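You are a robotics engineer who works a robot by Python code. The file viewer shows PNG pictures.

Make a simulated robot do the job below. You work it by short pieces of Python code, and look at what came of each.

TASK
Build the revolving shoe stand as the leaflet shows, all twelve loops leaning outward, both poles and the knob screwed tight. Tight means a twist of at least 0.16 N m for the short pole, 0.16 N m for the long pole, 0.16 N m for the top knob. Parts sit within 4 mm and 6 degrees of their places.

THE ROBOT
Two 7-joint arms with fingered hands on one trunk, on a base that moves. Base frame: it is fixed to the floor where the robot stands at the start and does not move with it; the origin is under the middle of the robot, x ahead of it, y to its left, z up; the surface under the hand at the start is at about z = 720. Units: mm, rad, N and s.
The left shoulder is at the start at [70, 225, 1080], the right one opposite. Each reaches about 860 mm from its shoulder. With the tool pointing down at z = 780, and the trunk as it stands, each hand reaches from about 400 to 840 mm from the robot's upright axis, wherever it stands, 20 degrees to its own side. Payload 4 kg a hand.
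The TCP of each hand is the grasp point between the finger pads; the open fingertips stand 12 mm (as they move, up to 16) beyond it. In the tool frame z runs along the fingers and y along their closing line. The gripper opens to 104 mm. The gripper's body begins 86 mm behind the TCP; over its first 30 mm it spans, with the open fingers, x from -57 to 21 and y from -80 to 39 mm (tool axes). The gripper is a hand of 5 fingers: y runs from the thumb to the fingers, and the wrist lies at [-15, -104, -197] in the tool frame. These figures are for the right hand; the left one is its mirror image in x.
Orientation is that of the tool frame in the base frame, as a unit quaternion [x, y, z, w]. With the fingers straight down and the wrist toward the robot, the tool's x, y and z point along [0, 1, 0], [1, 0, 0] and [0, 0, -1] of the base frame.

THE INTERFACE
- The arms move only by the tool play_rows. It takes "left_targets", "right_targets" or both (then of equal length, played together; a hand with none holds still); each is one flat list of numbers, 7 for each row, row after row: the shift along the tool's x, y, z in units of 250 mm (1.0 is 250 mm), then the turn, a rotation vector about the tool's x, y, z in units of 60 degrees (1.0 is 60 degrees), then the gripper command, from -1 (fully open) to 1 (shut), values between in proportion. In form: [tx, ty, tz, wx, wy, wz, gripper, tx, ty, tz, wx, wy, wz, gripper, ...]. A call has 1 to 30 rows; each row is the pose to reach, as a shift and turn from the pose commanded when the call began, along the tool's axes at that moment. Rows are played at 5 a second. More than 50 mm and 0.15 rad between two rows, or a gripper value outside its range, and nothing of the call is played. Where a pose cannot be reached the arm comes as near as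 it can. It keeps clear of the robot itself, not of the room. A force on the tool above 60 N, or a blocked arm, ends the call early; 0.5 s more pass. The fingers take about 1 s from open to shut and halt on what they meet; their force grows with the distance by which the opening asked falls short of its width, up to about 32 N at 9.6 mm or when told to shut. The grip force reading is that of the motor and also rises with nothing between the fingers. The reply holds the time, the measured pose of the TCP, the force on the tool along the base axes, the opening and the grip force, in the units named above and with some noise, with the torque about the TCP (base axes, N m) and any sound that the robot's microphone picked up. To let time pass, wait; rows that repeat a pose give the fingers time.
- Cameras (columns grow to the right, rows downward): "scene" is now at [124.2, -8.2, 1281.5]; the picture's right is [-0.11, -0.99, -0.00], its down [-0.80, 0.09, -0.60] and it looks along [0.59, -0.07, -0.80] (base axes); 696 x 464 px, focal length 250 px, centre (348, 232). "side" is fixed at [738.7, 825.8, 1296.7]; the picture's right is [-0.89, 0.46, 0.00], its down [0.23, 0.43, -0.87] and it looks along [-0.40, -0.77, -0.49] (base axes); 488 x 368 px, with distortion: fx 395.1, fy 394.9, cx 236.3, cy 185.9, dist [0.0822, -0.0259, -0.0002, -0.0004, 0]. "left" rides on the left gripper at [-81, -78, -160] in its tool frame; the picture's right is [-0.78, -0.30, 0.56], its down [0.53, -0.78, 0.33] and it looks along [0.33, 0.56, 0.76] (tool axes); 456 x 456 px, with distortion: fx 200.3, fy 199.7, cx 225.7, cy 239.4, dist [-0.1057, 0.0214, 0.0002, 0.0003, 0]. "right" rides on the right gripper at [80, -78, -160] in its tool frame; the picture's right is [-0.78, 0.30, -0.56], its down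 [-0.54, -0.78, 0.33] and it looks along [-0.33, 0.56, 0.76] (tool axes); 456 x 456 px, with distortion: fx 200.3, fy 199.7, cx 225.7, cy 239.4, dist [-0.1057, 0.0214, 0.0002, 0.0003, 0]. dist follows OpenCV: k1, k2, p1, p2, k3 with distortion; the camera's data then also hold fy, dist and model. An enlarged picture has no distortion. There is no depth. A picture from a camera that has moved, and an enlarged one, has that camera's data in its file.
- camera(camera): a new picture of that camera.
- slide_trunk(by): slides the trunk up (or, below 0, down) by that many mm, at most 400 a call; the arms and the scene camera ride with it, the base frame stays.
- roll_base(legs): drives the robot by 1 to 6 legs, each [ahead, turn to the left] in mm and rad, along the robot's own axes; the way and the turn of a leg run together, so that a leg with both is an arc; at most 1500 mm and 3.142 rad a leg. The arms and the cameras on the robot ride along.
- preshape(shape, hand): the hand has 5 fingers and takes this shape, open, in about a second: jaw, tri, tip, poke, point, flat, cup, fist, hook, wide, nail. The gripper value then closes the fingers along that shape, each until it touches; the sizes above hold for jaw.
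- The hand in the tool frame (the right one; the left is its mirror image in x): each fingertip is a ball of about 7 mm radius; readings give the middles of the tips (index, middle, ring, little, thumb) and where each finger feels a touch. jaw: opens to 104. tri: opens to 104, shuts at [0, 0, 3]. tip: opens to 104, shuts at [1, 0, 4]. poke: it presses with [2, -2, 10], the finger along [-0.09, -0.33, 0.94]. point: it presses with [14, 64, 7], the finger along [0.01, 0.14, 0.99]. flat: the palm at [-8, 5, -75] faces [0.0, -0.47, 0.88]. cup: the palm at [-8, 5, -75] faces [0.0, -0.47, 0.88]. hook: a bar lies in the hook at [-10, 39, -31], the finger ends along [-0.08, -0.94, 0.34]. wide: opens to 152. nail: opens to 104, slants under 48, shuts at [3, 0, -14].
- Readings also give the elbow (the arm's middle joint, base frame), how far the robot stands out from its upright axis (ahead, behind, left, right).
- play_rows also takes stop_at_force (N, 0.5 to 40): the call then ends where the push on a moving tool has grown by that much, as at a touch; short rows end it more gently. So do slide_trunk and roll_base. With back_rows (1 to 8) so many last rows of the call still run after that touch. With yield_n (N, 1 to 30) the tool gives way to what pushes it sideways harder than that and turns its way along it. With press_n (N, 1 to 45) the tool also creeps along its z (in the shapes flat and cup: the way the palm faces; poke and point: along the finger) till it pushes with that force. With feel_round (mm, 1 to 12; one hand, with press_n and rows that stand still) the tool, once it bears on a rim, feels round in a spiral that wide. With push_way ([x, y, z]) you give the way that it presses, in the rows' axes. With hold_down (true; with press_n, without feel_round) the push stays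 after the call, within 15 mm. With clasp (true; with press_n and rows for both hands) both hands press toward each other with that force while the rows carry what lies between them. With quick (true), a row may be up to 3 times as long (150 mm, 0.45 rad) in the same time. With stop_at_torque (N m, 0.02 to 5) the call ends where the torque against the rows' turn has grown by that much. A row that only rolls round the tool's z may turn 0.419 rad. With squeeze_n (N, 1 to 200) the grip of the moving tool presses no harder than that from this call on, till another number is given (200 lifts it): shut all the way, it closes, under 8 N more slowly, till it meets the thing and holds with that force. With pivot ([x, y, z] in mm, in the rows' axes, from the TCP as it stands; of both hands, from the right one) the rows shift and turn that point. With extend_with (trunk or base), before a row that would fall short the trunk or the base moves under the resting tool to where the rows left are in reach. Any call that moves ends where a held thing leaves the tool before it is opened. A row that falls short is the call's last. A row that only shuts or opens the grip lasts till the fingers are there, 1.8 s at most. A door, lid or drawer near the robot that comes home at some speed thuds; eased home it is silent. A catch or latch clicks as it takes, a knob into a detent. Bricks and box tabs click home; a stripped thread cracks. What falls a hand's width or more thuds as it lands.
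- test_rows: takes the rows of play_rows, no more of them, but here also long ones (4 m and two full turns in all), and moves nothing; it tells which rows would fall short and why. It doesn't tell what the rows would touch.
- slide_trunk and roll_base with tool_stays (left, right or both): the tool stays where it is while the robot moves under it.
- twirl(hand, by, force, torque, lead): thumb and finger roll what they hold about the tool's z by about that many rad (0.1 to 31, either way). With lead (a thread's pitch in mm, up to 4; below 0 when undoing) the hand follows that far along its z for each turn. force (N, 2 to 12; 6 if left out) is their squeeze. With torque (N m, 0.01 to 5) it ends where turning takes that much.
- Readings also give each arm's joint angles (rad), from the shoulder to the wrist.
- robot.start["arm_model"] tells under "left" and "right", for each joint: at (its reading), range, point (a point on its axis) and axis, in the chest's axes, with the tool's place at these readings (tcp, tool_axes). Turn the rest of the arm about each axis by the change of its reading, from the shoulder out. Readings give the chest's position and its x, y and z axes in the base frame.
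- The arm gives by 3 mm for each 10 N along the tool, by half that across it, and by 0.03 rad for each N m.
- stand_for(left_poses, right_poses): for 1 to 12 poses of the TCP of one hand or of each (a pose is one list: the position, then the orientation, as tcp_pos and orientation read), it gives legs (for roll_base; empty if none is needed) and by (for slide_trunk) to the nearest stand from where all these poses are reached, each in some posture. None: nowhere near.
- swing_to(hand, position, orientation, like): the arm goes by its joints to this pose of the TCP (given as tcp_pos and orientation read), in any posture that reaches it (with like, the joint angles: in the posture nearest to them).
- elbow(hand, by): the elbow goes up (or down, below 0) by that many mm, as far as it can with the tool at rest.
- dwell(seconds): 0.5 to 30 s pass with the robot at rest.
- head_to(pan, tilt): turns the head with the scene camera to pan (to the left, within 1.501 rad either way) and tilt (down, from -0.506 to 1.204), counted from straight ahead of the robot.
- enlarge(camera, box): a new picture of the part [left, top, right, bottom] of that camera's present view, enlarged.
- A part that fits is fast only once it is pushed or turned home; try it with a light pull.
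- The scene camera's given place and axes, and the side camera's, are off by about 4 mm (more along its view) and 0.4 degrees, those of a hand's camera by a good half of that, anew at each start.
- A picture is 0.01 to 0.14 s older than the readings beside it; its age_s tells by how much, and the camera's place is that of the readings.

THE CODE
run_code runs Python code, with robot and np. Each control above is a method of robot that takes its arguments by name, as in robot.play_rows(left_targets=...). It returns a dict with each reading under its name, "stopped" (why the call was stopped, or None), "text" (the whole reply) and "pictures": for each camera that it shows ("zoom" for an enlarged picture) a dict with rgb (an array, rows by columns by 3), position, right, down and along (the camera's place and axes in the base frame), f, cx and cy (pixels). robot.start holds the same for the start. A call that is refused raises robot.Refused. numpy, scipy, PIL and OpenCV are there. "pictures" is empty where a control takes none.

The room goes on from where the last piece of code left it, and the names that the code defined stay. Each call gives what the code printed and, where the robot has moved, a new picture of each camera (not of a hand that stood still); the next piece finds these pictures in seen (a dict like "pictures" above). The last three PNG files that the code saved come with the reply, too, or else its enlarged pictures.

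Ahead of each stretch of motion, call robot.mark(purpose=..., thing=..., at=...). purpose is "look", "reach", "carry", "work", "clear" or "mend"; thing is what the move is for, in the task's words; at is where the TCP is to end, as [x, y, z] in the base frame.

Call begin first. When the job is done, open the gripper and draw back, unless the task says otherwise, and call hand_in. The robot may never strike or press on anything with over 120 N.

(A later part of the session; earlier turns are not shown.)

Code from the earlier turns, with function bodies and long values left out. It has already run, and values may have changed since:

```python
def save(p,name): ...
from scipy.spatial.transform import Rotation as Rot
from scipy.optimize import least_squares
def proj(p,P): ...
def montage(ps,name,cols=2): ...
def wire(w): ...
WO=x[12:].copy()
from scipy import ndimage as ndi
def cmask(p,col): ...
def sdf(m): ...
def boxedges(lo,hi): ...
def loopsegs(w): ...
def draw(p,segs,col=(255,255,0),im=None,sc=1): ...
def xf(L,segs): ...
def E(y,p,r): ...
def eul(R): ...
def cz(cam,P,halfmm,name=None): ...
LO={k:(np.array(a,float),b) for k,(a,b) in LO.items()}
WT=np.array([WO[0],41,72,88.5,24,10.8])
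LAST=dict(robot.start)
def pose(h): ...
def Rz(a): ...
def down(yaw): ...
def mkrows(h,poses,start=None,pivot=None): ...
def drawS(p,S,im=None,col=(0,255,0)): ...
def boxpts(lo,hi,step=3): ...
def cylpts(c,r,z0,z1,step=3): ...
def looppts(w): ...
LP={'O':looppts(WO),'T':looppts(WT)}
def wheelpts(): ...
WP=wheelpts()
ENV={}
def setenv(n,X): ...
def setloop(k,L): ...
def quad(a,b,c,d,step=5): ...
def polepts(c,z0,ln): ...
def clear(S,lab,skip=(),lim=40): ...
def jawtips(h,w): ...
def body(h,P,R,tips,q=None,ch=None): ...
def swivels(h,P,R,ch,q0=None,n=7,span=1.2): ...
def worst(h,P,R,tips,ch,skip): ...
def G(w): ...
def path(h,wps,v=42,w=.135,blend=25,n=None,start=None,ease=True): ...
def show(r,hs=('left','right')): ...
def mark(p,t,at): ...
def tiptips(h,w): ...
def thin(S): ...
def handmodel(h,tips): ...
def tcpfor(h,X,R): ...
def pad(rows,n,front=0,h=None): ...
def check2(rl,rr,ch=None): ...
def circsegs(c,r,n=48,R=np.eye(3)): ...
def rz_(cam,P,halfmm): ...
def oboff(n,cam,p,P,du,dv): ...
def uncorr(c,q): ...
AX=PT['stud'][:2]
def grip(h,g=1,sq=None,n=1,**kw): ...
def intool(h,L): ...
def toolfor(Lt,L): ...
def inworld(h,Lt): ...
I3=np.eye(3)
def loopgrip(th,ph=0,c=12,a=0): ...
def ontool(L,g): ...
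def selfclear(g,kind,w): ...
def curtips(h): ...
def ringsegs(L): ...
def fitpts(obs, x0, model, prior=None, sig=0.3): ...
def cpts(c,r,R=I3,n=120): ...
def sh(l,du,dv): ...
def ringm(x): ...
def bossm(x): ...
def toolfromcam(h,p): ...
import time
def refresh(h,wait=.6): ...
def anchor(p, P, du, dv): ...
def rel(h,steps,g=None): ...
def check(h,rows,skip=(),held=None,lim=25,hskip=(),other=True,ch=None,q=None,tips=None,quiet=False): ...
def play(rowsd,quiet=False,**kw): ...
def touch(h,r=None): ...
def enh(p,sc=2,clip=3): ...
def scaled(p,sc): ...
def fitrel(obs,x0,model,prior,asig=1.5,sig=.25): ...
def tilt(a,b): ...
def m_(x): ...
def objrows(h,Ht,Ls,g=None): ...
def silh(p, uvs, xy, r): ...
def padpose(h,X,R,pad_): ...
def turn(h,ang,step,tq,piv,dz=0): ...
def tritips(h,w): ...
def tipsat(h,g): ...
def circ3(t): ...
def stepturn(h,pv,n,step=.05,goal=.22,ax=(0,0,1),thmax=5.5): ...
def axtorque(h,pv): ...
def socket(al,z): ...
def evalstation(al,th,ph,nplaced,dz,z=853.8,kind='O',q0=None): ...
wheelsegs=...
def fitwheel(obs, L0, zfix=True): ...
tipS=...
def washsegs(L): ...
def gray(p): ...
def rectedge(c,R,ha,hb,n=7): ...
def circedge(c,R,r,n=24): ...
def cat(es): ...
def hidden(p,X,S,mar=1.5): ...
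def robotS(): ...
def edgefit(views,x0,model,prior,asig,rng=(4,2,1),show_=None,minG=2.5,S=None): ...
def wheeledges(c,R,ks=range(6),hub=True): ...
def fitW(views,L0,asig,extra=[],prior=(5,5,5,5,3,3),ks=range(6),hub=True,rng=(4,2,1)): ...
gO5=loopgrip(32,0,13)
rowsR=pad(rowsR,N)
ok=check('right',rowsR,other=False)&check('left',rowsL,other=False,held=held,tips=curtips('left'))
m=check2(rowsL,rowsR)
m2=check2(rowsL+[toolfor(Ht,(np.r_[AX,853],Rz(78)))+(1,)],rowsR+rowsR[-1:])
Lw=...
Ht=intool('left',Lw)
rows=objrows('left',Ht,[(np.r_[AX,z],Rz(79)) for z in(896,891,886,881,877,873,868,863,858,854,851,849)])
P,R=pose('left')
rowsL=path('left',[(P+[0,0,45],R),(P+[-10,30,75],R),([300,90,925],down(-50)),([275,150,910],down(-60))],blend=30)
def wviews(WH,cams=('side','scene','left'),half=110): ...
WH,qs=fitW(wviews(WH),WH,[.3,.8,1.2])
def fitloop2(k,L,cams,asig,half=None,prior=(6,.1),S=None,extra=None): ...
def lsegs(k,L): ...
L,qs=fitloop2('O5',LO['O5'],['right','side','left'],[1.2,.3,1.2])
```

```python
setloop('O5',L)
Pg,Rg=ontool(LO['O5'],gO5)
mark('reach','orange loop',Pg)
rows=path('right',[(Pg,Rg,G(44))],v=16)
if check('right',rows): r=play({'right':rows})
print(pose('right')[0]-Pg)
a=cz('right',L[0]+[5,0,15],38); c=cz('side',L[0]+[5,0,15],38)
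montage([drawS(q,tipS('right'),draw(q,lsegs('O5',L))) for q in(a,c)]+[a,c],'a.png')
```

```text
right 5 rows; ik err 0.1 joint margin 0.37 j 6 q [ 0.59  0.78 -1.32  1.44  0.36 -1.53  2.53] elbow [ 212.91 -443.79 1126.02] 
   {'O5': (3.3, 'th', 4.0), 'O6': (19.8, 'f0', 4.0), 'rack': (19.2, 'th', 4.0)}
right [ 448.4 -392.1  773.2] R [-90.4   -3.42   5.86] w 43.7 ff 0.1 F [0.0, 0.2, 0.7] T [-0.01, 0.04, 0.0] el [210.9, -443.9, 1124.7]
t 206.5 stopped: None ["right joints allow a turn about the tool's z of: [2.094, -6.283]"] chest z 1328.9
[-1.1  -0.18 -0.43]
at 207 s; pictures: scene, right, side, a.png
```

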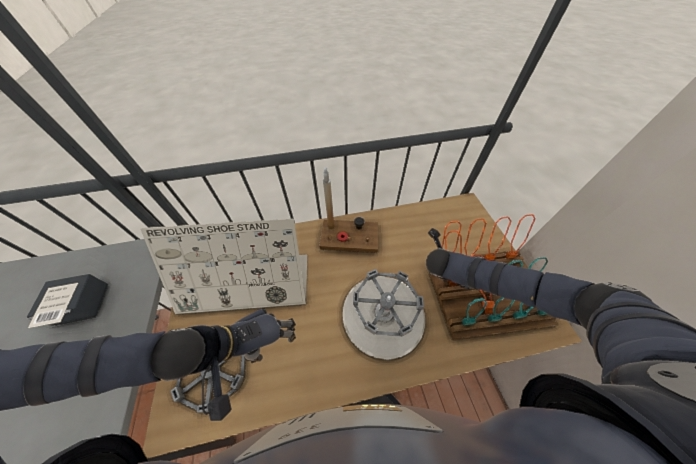

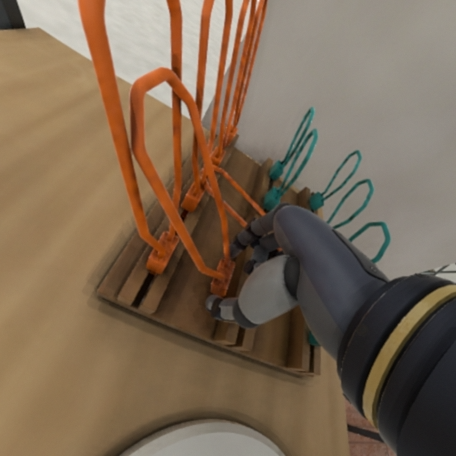

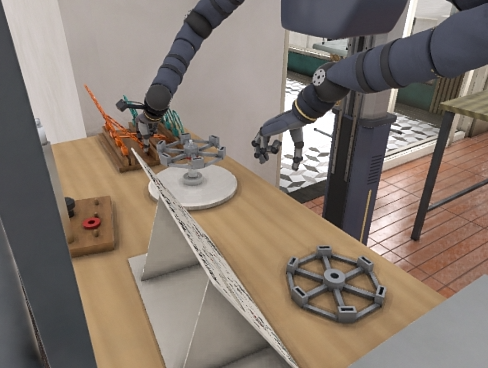

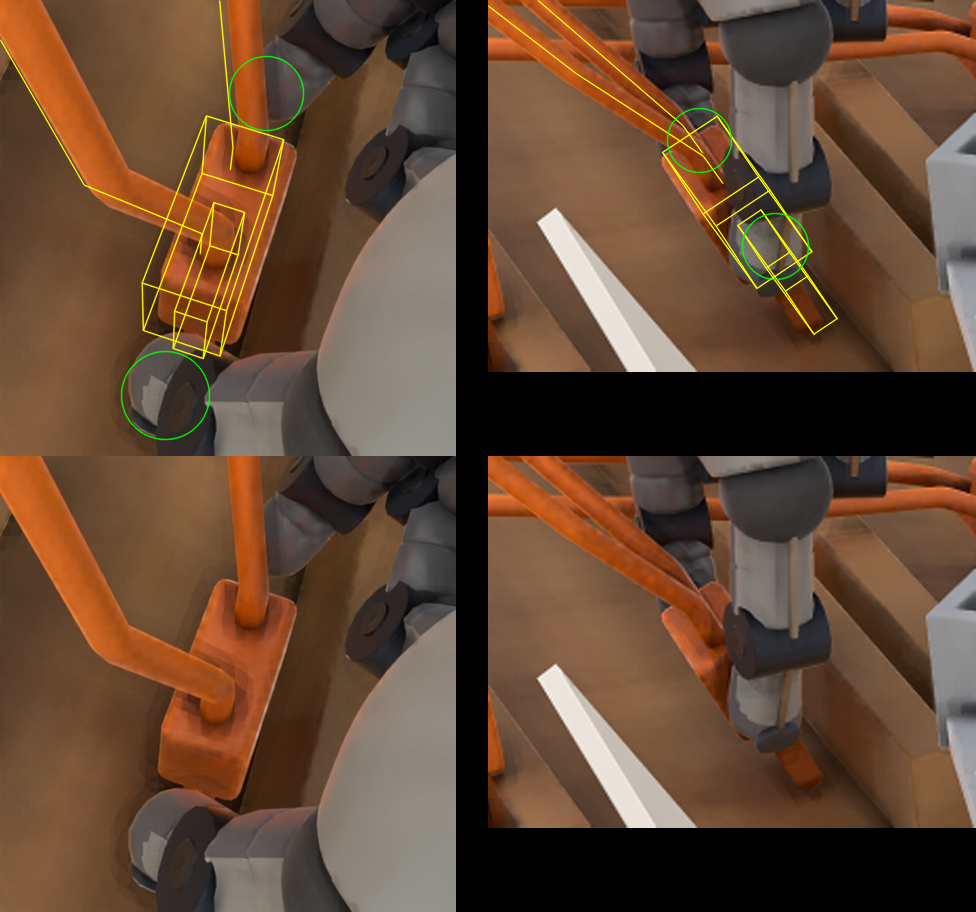

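```python
r=grip('right',1,18,n=2); print(touch('right'))
L,qs=fitloop2('O5',LO['O5'],['right','side','left'],[1.2,.3,1.2])
a=cz('right',L[0]+[5,0,15],38); c=cz('side',L[0]+[5,0,15],38)
montage([drawS(q,tipS('right'),draw(q,lsegs('O5',L))) for q in(qs[0],a,c)],'a.png',3)
Ht=intool('right',L); print(Ht[0],gO5[1].T@(-gO5[0]),np.degrees(Rot.from_matrix(Ht[1]@gO5[1]).as_rotvec()))
```

```text
right [ 448.2 -392.1  773.3] R [-90.4   -3.42   5.86] w 25.6 ff 18.1 F [-1.0, -0.2, 0.0] T [-0.01, -0.01, 0.01] el [210.9, -443.9, 1124.7]
t 208.2 stopped: None ["right joints allow a turn about the tool's z of: [2.094, -6.283]"] chest z 1328.8
[-0.8, 18.4, 3.7] [0.3, -21.3, 2.7]
[[0.1, 14.9, 3.0], None, None, None, [0.0, -16.0, 3.5]]
loop O5 [ 447.07 -397.46  758.76] [ 3.95 25.28 -2.09] d [ 2.72 -5.49  0.38] shifts [-3.44 -2.85  0.18  0.15 -0.69 -3.36] med 0.48
[-2.6   4.49 14.65] [-6.69 -0.8  14.62] [ 2.1   1.09 -5.04]
at 208 s; pictures: scene, right, side, a.png
```

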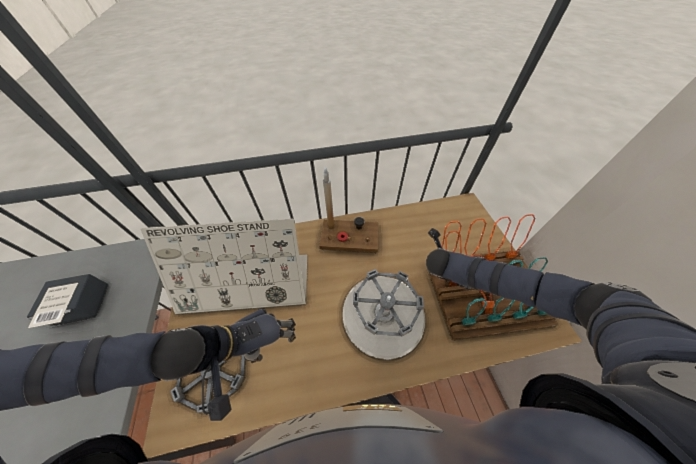

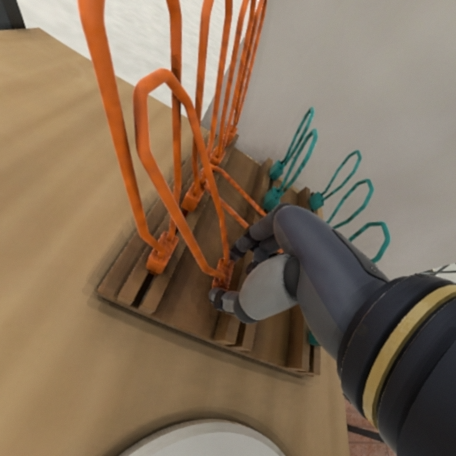

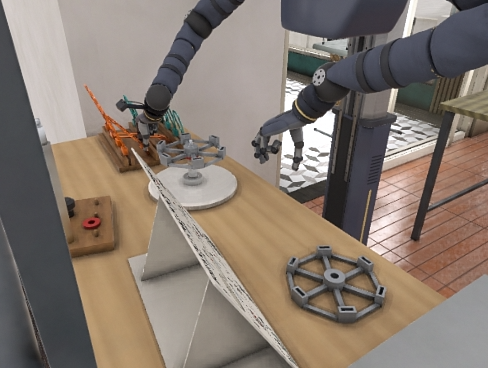

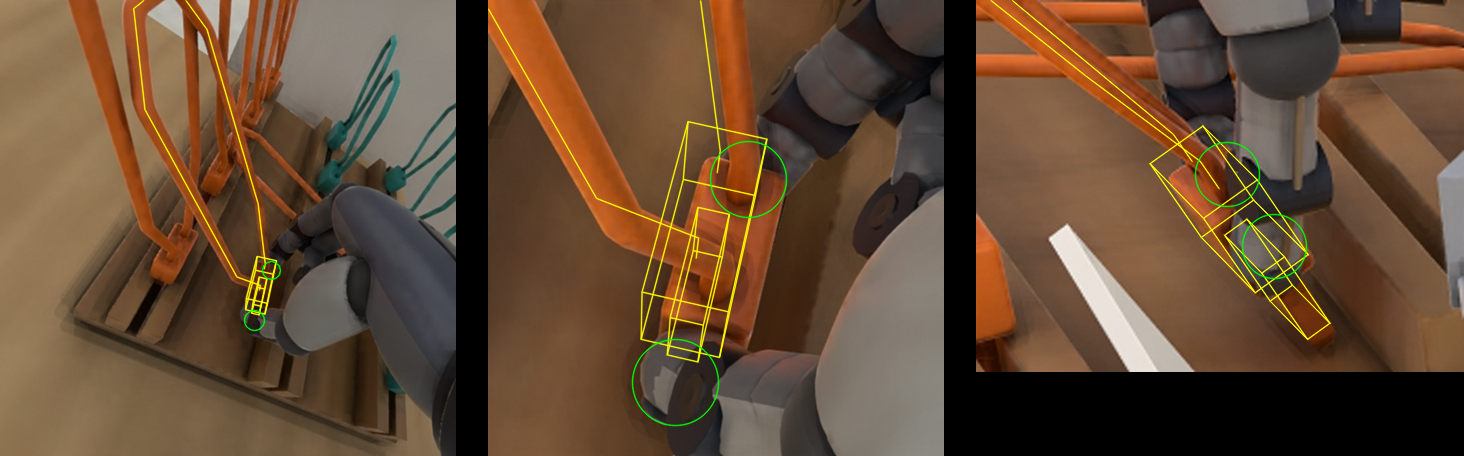

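```python
def inv(g): return (g[1].T@(-g[0]),g[1].T)
def sock(WH,k=0,dz=0): return (WH[0]+WH[1]@Rz(60*k)@[90,0,0]+[0,0,dz],WH[1]@Rz(60*k))
Ht=inv(gO5); ENV.pop('O5',None); L=inworld('right',Ht); held=LP['O'][::5]@Ht[1].T+Ht[0]
SK=sock(WH)
wp=[toolfor(Ht,(L[0]+[-4,0,14],E(-1,13,-2))),toolfor(Ht,([438,-375,850],E(5,0,0))),toolfor(Ht,([450,-240,915],E(40,0,0))),toolfor(Ht,(SK[0]+[8,-15,58],Rz(76))),toolfor(Ht,(SK[0]+[0,0,28],SK[1]))]
rows=path('right',wp,blend=22,v=40)
mark('carry','orange loop',toolfor(Ht,SK)[0])
if check('right',rows,held=held,tips=curtips('right')):
    print(robot.test_rows(right_targets=mkrows('right',rows))['text'][:100])
```

```text
right 16 rows; ik err 0.3 joint margin 0.13 j 7 q [ 0.64  0.81 -1.58  2.13 -0.17 -1.02  2.13] elbow [ 214.38 -450.79 1134.77] 
   {'rack': (17.1, 'f0', 0.0), 'O1*': (12.0, 'held', 0.0), 'rack*': (7.2, 'held', 0.0), 'table*': (22.0, 'held', 0.0), 'T1': (12.7, 'palm', 2.0), 'wh*': (8.1, 'held', 15.0)}
every row is in reach
right fingertips at the last pose, as now bent (base frame): [[415.0, -60.0, 8
at 208 s; pictures: scene, side
```

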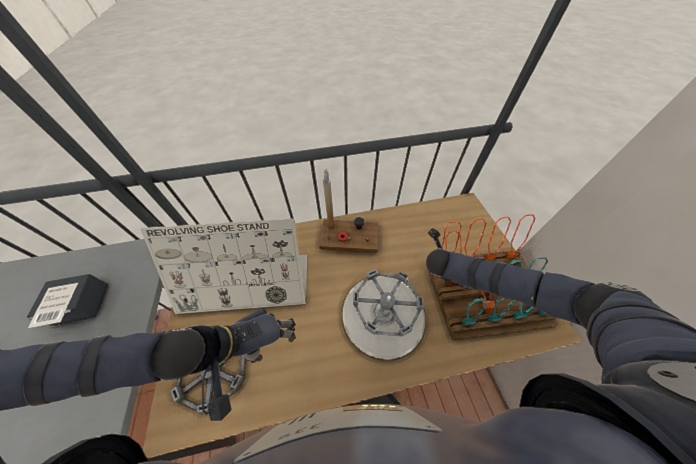

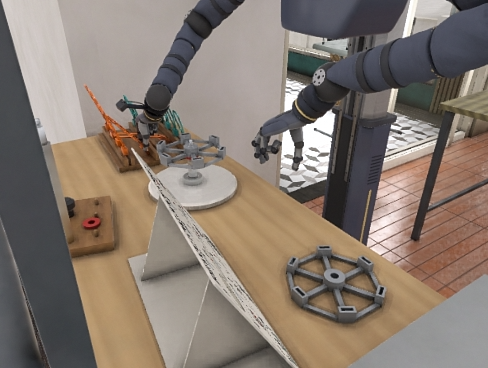

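```python
r=play({'right':rows}); L=inworld('right',Ht); print(L[0],eul(L[1]),touch('right'),LAST['right_joint angles'])
near={c:cz(c,SK[0]+[0,0,20],42) for c in('right','side','left','scene')}
montage([draw(q,wheelsegs(WH),(0,255,0),draw(q,lsegs('O5',L))) for q in near.values()],'a.png'); montage(list(near.values()),'b.png')
```

```text
right [395.7 -58.1 899.4] R [-10.74  -0.04  32.08] w 25.5 ff 18.4 F [0.4, 0.1, -0.6] T [-0.02, 0.0, -0.03] el [206.2, -452.1, 1129.9]
t 211.9 stopped: None ["right joints allow a turn about the tool's z of: [1.92, -5.76]"] chest z 1330.4
[395.32 -55.89 883.46] [79.26 -0.08 -0.04] [[0.2, 15.7, 3.0], None, None, None, [-0.3, -16.2, 3.4]] [0.597, 0.81, -1.525, 2.129, -0.161, -1.009, 2.086]
at 212 s; pictures: scene, right, side, a.png, b.png
```

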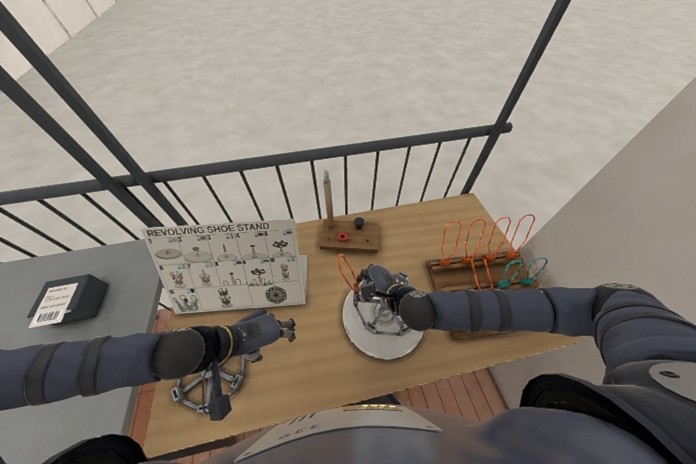

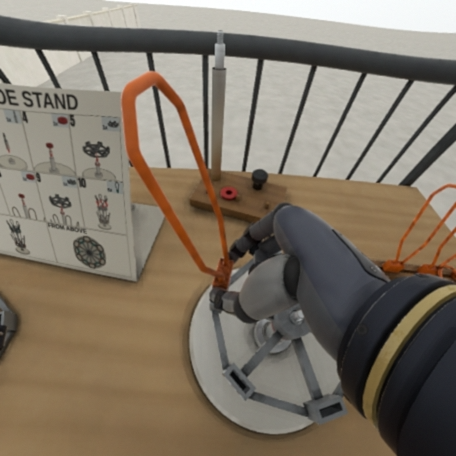

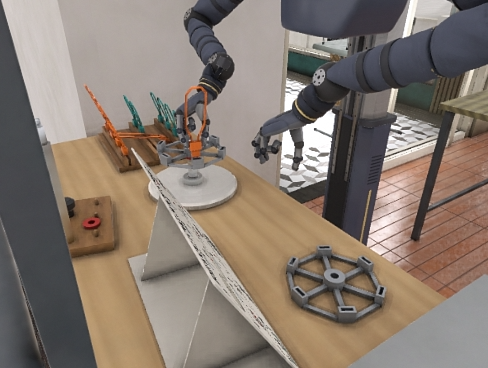

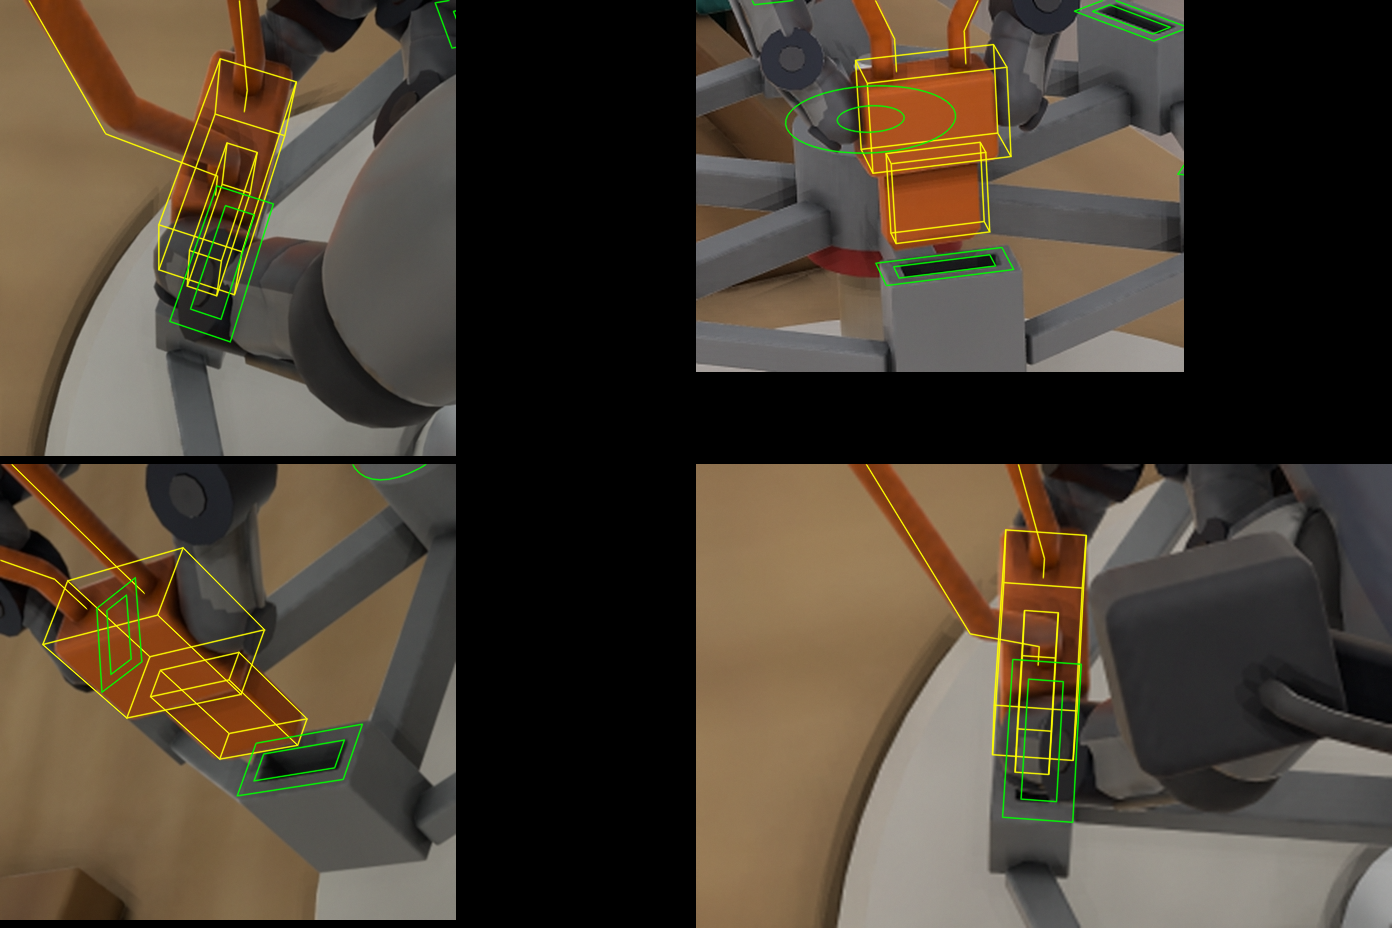

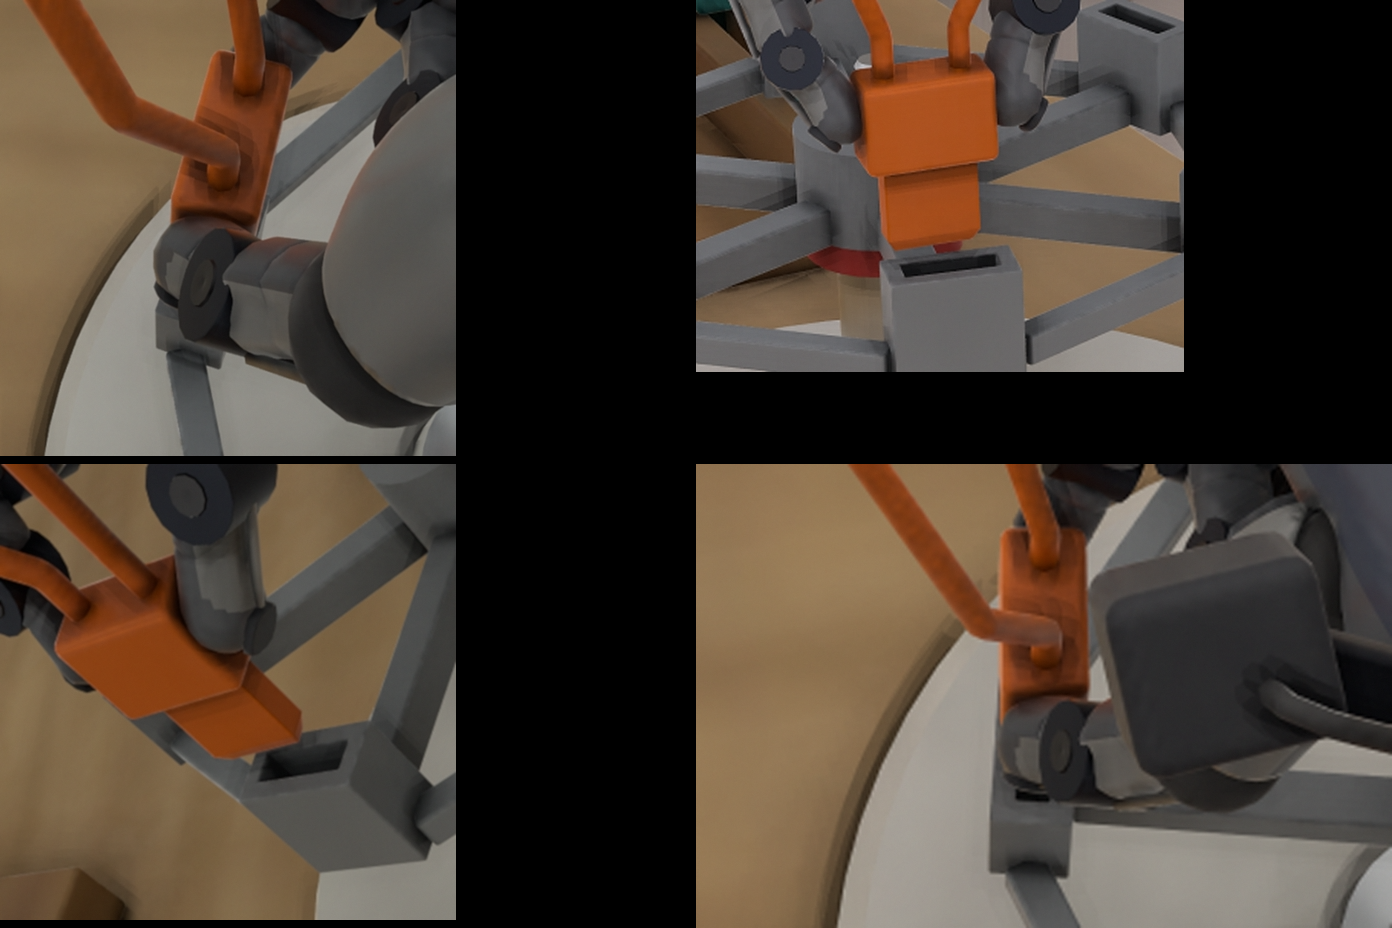

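```python
def chan(p,c):
    key='_'+c
    if key not in p:
        a=np.asarray(p['rgb']).astype(float)
        if c=='g': g=a.mean(2)
        else:
            a=ndi.gaussian_filter(a,(.7,.7,0)); s=a.sum(2)+25; v=(a[...,0]-a[...,1])/s
            g=-300*(np.clip(v,.12,.28) if c=='o' else np.clip(-v,.02,.22))
        p[key]=ndi.gaussian_filter(g,.9)
    return p[key]
DIM=dict(ba=6.8,bb=15.3,bh=21.,ta=2.8,tb=11.,th=20.,wr=2.6,wb=8.,wk=29.)
def wire2(w,D):
    lean,s1,s2,s3,h,h2=w; sa,ca=np.sin(lean),np.cos(lean); k=D['wk']; b=D['wb']
    half=[(0,b,D['bh']),(0,b,k),(s1*sa,h,k+s1*ca),(s2*sa,h,k+s2*ca),(s3*sa,h2,k+s3*ca)]
    return np.array(half+[(a,-b_,c) for a,b_,c in half[::-1]],float)
def loopedges(L,w,D,cam,sel=None):
    o=L[1].T@(cam-L[0]); W=wire2(w,D); X=[];N=[];T_=[]
    for a,b,n in zip(W[:-1],W[1:],(0,9,9,3,3,3,9,9,0)):
        if not n: continue
        t=(b-a)/np.linalg.norm(b-a); c=a+np.outer(np.linspace(.18,.85,n),b-a); nn=np.cross(c-o,t); nn/=np.linalg.norm(nn,axis=1)[:,None]
        for s in(1,-1): X.append(c+s*nn*D['wr']);N.append(s*nn);T_.append(np.tile(t,(n,1)))
    act=[np.ones(sum(len(a) for a in X),bool)]
    for lo,hi,rr in(((-D['ba'],-D['bb'],0),(D['ba'],D['bb'],D['bh']),1.3),((-D['ta'],-D['tb'],-D['th']),(D['ta'],D['tb'],0),1.)):
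        B=np.array([lo,hi],float)
        for ax in range(3):
            i,j=[k for k in range(3) if k!=ax]; n=max(2,int((B[1,ax]-B[0,ax])/3.5))
            for si in(0,1):
                for sj in(0,1):
                    ni=np.eye(3)[i]*(2*si-1); nj=np.eye(3)[j]*(2*sj-1); c=np.zeros((n,3)); c[:,i]=B[si,i]; c[:,j]=B[sj,j]; c[:,ax]=np.linspace(B[0,ax]+3,B[1,ax]-3,n) if B[1,ax]-B[0,ax]>7 else np.linspace(-1,1,n)
                    v=o-c.mean(0); t=np.eye(3)[ax]; nn=np.cross(v,t); nn/=np.linalg.norm(nn); nn*=np.sign(nn@(ni+nj)+1e-9)
                    X.append(c-(ni+nj)*rr+nn*rr);N.append(np.tile(nn,(n,1)));T_.append(np.tile(t,(n,1))); act.append(np.full(n,(v@ni)*(v@nj)<0))
    X,N,T_=map(np.concatenate,(X,N,T_)); return L[0]+X@L[1].T,N@L[1].T,T_@L[1].T,np.concatenate(act)
def jointfit(views,x0,model,prior,asig,rng=(4,2,1,.8),S=None,minG=2.5,verbose=True):
    # views: list of (camera name, picture); model(x,camera position) -> list of (X,N,T,active,channel)
    names=list(asig); n=len(x0); x0=np.array(x0,float); x=np.r_[x0,np.zeros(2*len(names))]; S=robotS() if S is None else S; sg=np.repeat([asig[k] for k in names],2)
    def cam(nm,p,x):
        i=names.index(nm); q=dict(p); q['position']=p['position']+p['right']*x[n+2*i]+p['down']*x[n+2*i+1]; return q
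    pos={nm:p['position'] for nm,p in views}
    for rg in rng:
        M=[]; Es={nm:model(x[:n],pos[nm]) for nm in pos}
        for nm,p in views:
            q=cam(nm,p,x)
            for gi,(X,N,T_,act,ch_) in enumerate(Es[nm]):
                g=chan(p,ch_); uv=proj(q,X); t=proj(q,X+T_*.5)-uv; nn=np.c_[-t[:,1],t[:,0]]; tl=np.linalg.norm(nn,axis=1); nn/=tl[:,None]+1e-9
                nn*=np.sign(((proj(q,X+N*.5)-uv)*nn).sum(1))[:,None]; mm=((X-q['position'])@q['along'])/q['f']
                s=np.linspace(-1,1,33); pts=uv[:,None]+(s[None]*(rg/mm)[:,None])[...,None]*nn[:,None]
                I=lambda z: ndi.map_coordinates(g,[z[...,1],z[...,0]],order=1,mode='nearest')
                Gd=(I(pts+nn[:,None])-I(pts-nn[:,None]))/2; k=np.argmax(Gd*(1-.35*s[None]**2),1); ii=np.arange(len(X))
                ok=act&(Gd[ii,k]>minG)&(k>0)&(k<32)&(mm>0)&(uv>4).all(1)&(uv[:,0]<g.shape[1]-5)&(uv[:,1]<g.shape[0]-5)&(tl*mm>.12)
                if ok.any(): ok[ok]=~hidden(q,X[ok],S,.5)
                if ok.any(): M.append((nm,p,gi,ok,pts[ii,k][ok],nn[ok],mm[ok]))
        def res(x):
            Es={nm:model(x[:n],pos[nm]) for nm in pos}
            r=[((proj(cam(nm,p,x),Es[nm][gi][0][ok])-tg)*nn).sum(1)*mm/np.hypot(.25,.5*mm) for nm,p,gi,ok,tg,nn,mm in M]
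            return np.r_[np.concatenate(r),(x[:n]-x0)/np.array(prior),x[n:]/sg*2]
        s=least_squares(res,x,loss='cauchy',f_scale=max(1,rg),max_nfev=12); x=s.x
    m=len(s.fun)-len(x); cnt={}
    for nm,p,gi,ok,*_ in M: cnt.setdefault(nm,[0,0,0,0,0,0,0,0])[gi]+=int(ok.sum())
    if verbose: print('  shifts',dict(zip(names,np.round(x[n:].reshape(-1,2),1).tolist())),'n',{k:v[:len(Es[k])] for k,v in cnt.items()},'med',round(float(np.median(np.abs(s.fun[:m]))),2))
    return x[:n],[cam(nm,p,x) for nm,p in views]
def dpose(L,x): return (L[0]+x[:3],Rot.from_rotvec(np.radians(x[3:6])).as_matrix()@L[1])
_we=cat(wheeledges(np.zeros(3),I3))
def wheelE(W): return (W[0]+_we[0]@W[1].T,_we[1]@W[1].T,_we[2]@W[1].T,np.ones(len(_we[0]),bool),'g')
def getviews(cams,L,SK,kind):
    V=[]
    for c in cams:
        V.append((c,cz(c,SK[0]+[0,0,18],42))); V.append((c,cz(c,L[0]+L[1]@[0,0,45 if kind=='O' else 25],135 if kind=='O' else 112)))
    return V
V=getviews(('right','side','left','scene'),L,SK,'O'); ASIG=dict(right=1.5,side=.5,left=1.2,scene=1.)
keys=list(DIM)
def model(x,cam):
    D=dict(zip(keys,x[12:21])); return [loopedges(dpose(L,x[:6]),np.r_[np.radians(x[21]),x[22:]],D,cam)+('o',),wheelE(dpose(WH,x[6:12]))]
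t0=time.time()
x,qs=jointfit(V,np.r_[np.zeros(12),[DIM[k] for k in keys],15,WO[1:]],model,[5]*3+[5]*3+[1,1,1,2,2,3]+[1]*9+[1,2,2,2,1,1],ASIG); print(time.time()-t0)
print(x[:6],x[6:12],dict(zip(keys,np.round(x[12:21],2))),x[21:])
```

```text
Traceback (most recent call last):
  File "code84", line 75, in <module>
    x,qs=jointfit(V,np.r_[np.zeros(12),[DIM[k] for k in keys],15,WO[1:]],model,[5]*3+[5]*3+[1,1,1,2,2,3]+[1]*9+[1,2,2,2,1,1],ASIG); print(time.time()-t0)
         ~~~~~~~~^^^^^^^^^^^^^^^^^^^^^^^^^^^^^^^^^^^^^^^^^^^^^^^^^^^^^^^^^^^^^^^^^^^^^^^^^^^^^^^^^^^^^^^^^^^^^^^^^^^^^^^^^^^^^^^^^
  File "code84", line 57, in jointfit
    s=least_squares(res,x,loss='cauchy',f_scale=max(1,rg),max_nfev=12); x=s.x
  File "code84", line 55, in res
    r=[((proj(cam(nm,p,x),Es[nm][gi][0][ok])-tg)*nn).sum(1)*mm/np.hypot(.25,.5*mm) for nm,p,gi,ok,tg,nn,mm in M]
                          ~~~~~~~~~~~~~^^^^
IndexError: boolean index did not match indexed array along axis 0; size of axis is 198 but size of corresponding boolean axis is 210
at 212 s; pictures: 487_zoom.png, 489_zoom.png, 491_zoom.png
```

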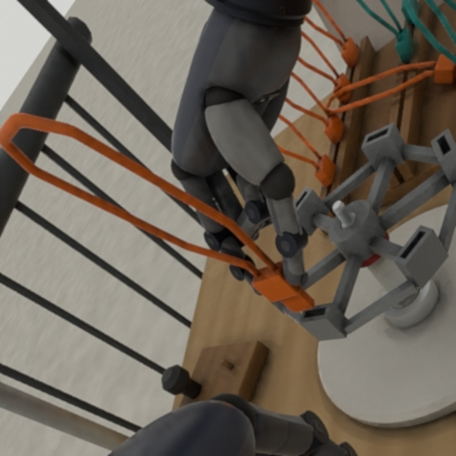

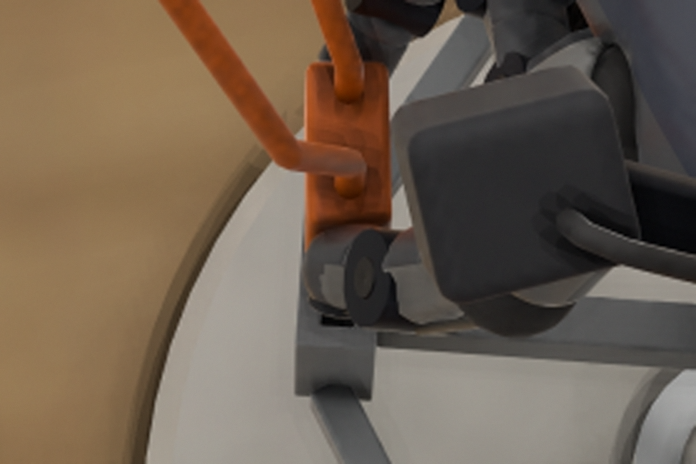

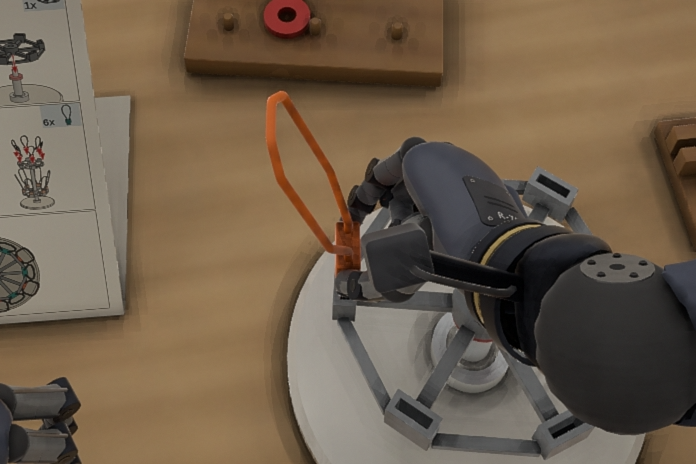

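```python
def loopedges(L,w,D,cam):
    o=L[1].T@(cam-L[0]); W=wire2(w,D); X=[];N=[];T_=[]; Ey=np.eye(3)
    for a,b,n in zip(W[:-1],W[1:],(0,9,9,3,3,3,9,9,0)):
        if not n: continue
        t=(b-a)/np.linalg.norm(b-a); c=a+np.outer(np.linspace(.18,.85,n),b-a); nn=np.cross(c-o,t); nn/=np.linalg.norm(nn,axis=1)[:,None]
        for s in(1,-1): X.append(c+s*nn*D['wr']);N.append(s*nn);T_.append(np.tile(t,(n,1)))
    act=[np.ones(sum(len(a) for a in X),bool)]
    for lo,hi,rr,ns in(((-D['ba'],-D['bb'],0),(D['ba'],D['bb'],D['bh']),1.3,(3,7,5)),((-D['ta'],-D['tb'],-D['th']),(D['ta'],D['tb'],0),1.,(1,6,6))):
        B=np.array([lo,hi],float)
        for ax in range(3):
            i,j=[k for k in range(3) if k!=ax]; n=ns[ax]; t=Ey[ax]
            for si in(0,1):
                for sj in(0,1):
                    ni=Ey[i]*(2*si-1); nj=Ey[j]*(2*sj-1); c=np.zeros((n,3)); c[:,i]=B[si,i]; c[:,j]=B[sj,j]; c[:,ax]=np.linspace(B[0,ax]+3,B[1,ax]-3,n) if n>1 else 0
                    v=o-c[n//2]; nn=np.zeros(3); nn[i]=v[j]; nn[j]=-v[i]; nn/=np.hypot(v[i],v[j]); nn*=np.sign(nn@(ni+nj)+1e-9)
                    X.append(c-(ni+nj)*rr+nn*rr);N.append(np.tile(nn,(n,1)));T_.append(np.tile(t,(n,1))); act.append(np.full(n,(v@ni)*(v@nj)<0))
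    X,N,T_=map(np.concatenate,(X,N,T_)); return L[0]+X@L[1].T,N@L[1].T,T_@L[1].T,np.concatenate(act)
t0=time.time()
x,qs=jointfit(V,np.r_[np.zeros(12),[DIM[k] for k in keys],15,WO[1:]],model,[5]*3+[5]*3+[1,1,1,2,2,3]+[1]*9+[1,2,2,2,1,1],ASIG); print(time.time()-t0)
print(x[:6],x[6:12],dict(zip(keys,np.round(x[12:21],2).tolist())),x[21:])
DIM=dict(zip(keys,x[12:21])); WO=np.r_[np.radians(x[21]),x[22:]]
def loopsegs(w):
    W=wire2(w,DIM); D=DIM; return list(zip(W[:-1],W[1:]))+boxedges((-D['ba'],-D['bb'],0),(D['ba'],D['bb'],D['bh']))+boxedges((-D['ta'],-D['tb'],-D['th']),(D['ta'],D['tb'],0))
L1=dpose(L,x[:6]); W1_=dpose(WH,x[6:12]); SK=sock(W1_)
def report(L1,SK):
    tip=L1[0]-L1[1][:,2]*DIM['th']; print('tab tip in socket frame',SK[1].T@(tip-SK[0]),'rot',np.degrees(Rot.from_matrix(SK[1].T@L1[1]).as_rotvec()))
report(L1,SK)
montage([draw(q,wheelsegs(W1_),(0,255,0),draw(q,lsegs('O5',L1))) for q in qs],'a.png',4)
```

```text
shifts {'right': [2.0, 2.4], 'side': [-0.9, 0.2], 'left': [-0.3, 0.1], 'scene': [1.4, 0.3]} n {'right': [118, 25], 'side': [161, 122], 'left': [172, 103], 'scene': [98, 36]} med 0.3
18.1587872505188
[ 2.47 -2.2  -1.53  0.78 -0.05  4.22] [-0.23  0.23  0.17 -0.03 -0.07  0.06] {'ba': 7.1, 'bb': 15.2, 'bh': 20.89, 'ta': 3.22, 'tb': 10.91, 'th': 20.06, 'wr': 2.12, 'wb': 8.58, 'wk': 30.65} [ 17.51  41.03 128.34 145.25  24.03  11.18]
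tab tip in socket frame [-0.09 -4.03  7.7 ] rot [ 0.22 -0.82  4.22]
at 212 s; pictures: none, as the robot has not moved
```

```python
def overlay(qs,k,L1,W,name='a.png'):
    ims=[draw(q,wheelsegs(W),(0,255,0),draw(q,lsegs(k,L1))) for q in qs]
    ims=[i[:,(i.shape[1]-456)//2:(i.shape[1]-456)//2+456] for i in ims]
    montage(ims[0::2]+ims[1::2],name,len(ims)//2)
overlay(qs,'O5',L1,W1_)
```

```text
at 212 s; pictures: a.png
```

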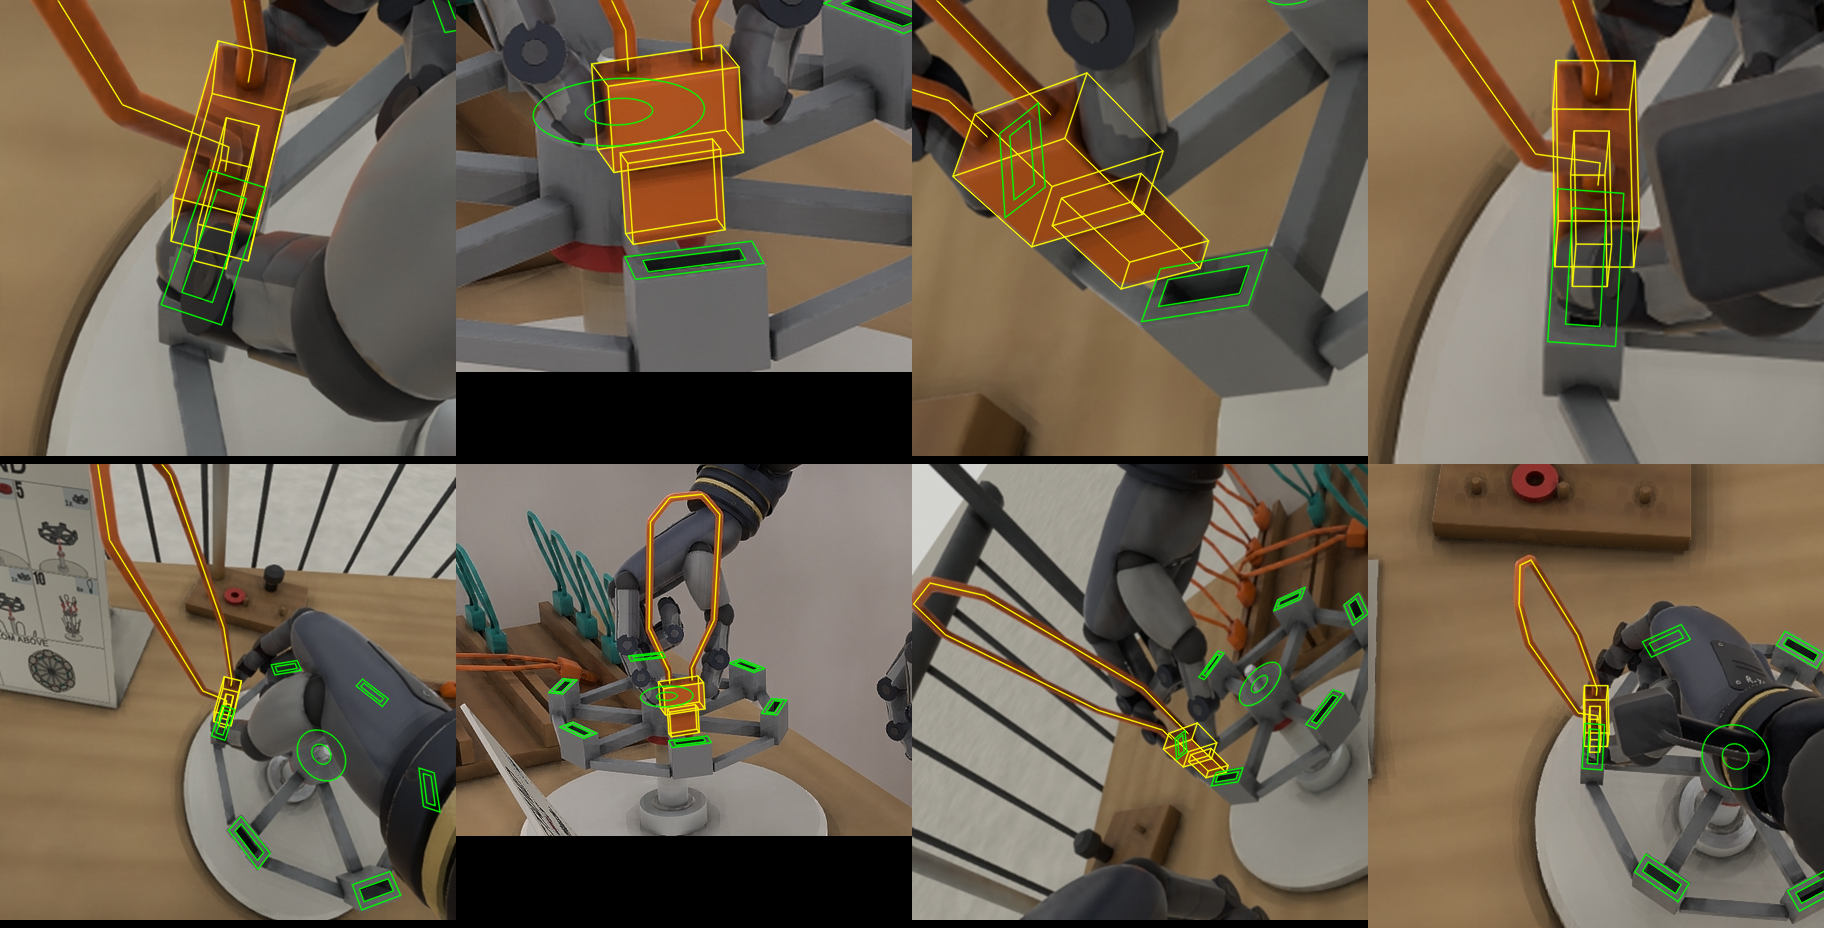

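```python
WH=W1_; SK=sock(WH); Ht=intool('right',L1)
def above(SK,dz): return (SK[0]+SK[1][:,2]*dz,SK[1])
mark('work','orange loop',toolfor(Ht,SK)[0])
rows=objrows('right',Ht,[above(SK,z) for z in(25,22.5,19,15,10,5,1,-2,-4)])
r=play({'right':rows},stop_at_force=6); L=inworld('right',Ht); print(SK[1].T@(L[0]-SK[0]),touch('right'))
near=[cz(c,SK[0]+[0,0,8],38) for c in('side','left')]; montage(near,'a.png')
```

```text
right [392.6 -57.7 867.6] R [-15.25  -0.21  31.23] w 25.5 ff 18.6 F [0.2, -0.5, 1.0] T [0.0, -0.03, -0.02] el [201.7, -435.4, 1107.6]
t 214.0 stopped: None ["right joints allow a turn about the tool's z of: [1.92, -1.047]"] chest z 1328.9
[-1.02 -0.96 -4.02] [[0.3, 15.5, 2.8], None, None, None, [-0.1, -15.8, 2.8]]
at 214 s; pictures: scene, right, side, a.png
```

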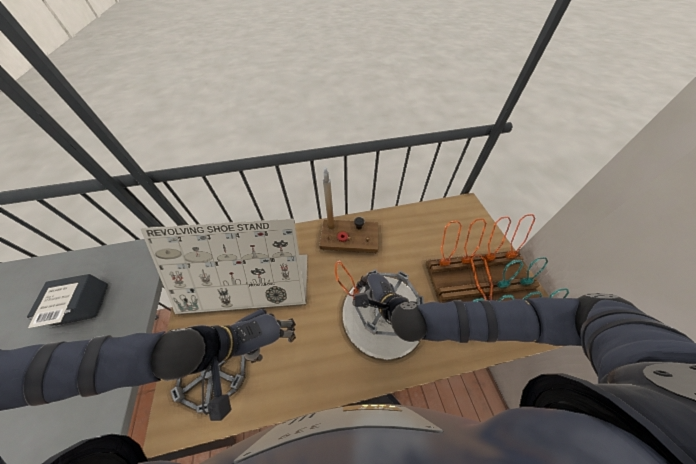

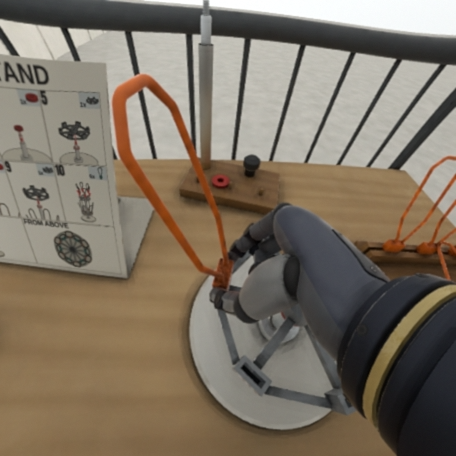

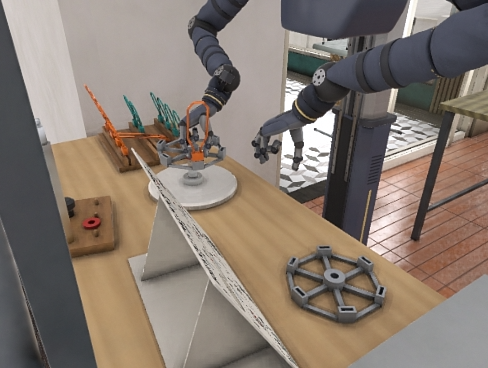

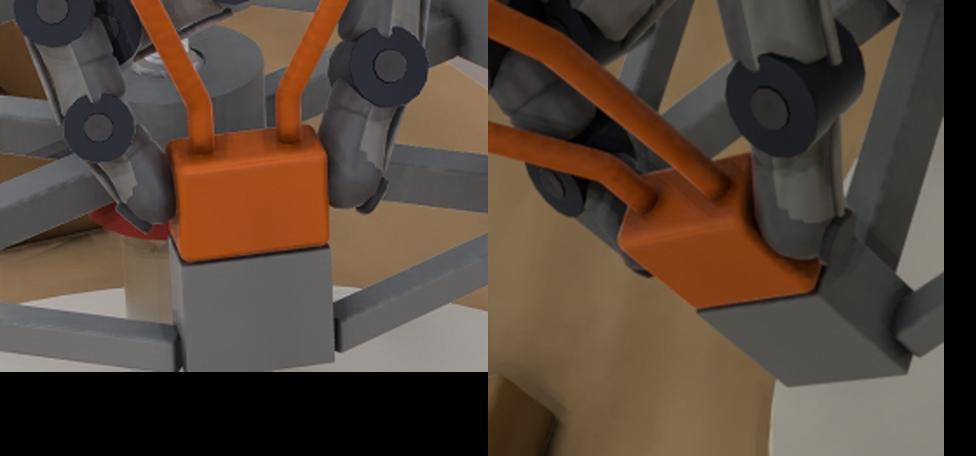

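```python
r=play({'right':rel('right',[(0,0,-2),(0,0,-4),(0,0,-6)])},stop_at_force=5); L=inworld('right',Ht); print(SK[1].T@(L[0]-SK[0]),touch('right')); print(r['text'][-300:])
V=getviews(('right','side','left','scene'),L,SK,'O')
def fitLW(k,L,W,V,pl=(4,4,4,5,5,6),pw=(1,1,1,3,3,4),rng=(4,2,1)):
    w=WO if k[0]=='O' else WT; ch_='o' if k[0]=='O' else 't'
    x,qs=jointfit(V,np.zeros(12),lambda x,cam:[loopedges(dpose(L,x[:6]),w,DIM,cam)+(ch_,),wheelE(dpose(W,x[6:12]))],list(pl)+list(pw),{c:ASIG[c] for c in dict(V)},rng)
    L1=dpose(L,x[:6]); W1=dpose(W,x[6:]); print('  dL',x[:6],'wheel',W1[0],eul(W1[1])); return L1,W1,qs
L1,W1_,qs=fitLW('O5',L,WH,V); SK1=sock(W1_); print(SK1[1].T@(L1[0]-SK1[0])); report(L1,SK1); overlay(qs,'O5',L1,W1_)
```

```text
right [392.2 -56.2 866.3] R [-15.23  -0.14  31.15] w 25.5 ff 18.2 F [-0.9, -0.2, 2.0] T [-0.06, 0.0, -0.01] el [200.5, -434.0, 1107.3]
t 215.2 stopped: stopped in row 3 (right hand): the force on the tool changed by as much as was asked; the commanded pose now lies on the row's line, as far along as the tool got ["right joints allow a turn about the tool's z of: [1.92, -1.047]", "stopped in row 3 (right hand): the force on the tool changed by as much as was asked; the commanded pose now lies on the row's line, as far along as the tool got"] chest z 1328.8
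[ 0.36 -0.26 -5.32] [[-0.2, 15.1, 2.2], None, None, None, [-0.1, -15.5, 2.6]]
chest position: [-0.7, 0.5, 1328.8]
chest axes: [[1.0, 0.0, 0.0001], [0.0, 1.0, 0.0], [-0.0001, 0.0, 1.0]]
head pan, tilt: [-0.112, 0.934]
stopped in row 3 (right hand): the force on the tool changed by as much as was asked; the commanded pose now lies on the row's line, as far along as the tool got
  shifts {'right': [0.9, 0.9], 'side': [-0.6, 0.2], 'left': [-0.9, 0.8], 'scene': [0.2, 0.1]} n {'right': [147, 30], 'side': [172, 77], 'left': [161, 61], 'scene': [108, 42]} med 0.37
  dL [ 0.57  1.09  2.26 -1.93  0.43 -0.34] wheel [ 377.02 -143.92  855.06] [78.38  2.4  -0.12]
[ 0.23  0.38 -0.18]
tab tip in socket frame [  0.35   0.44 -20.24] rot [ 0.16 -0.35  0.27]
at 215 s; pictures: scene, side, a.png
```

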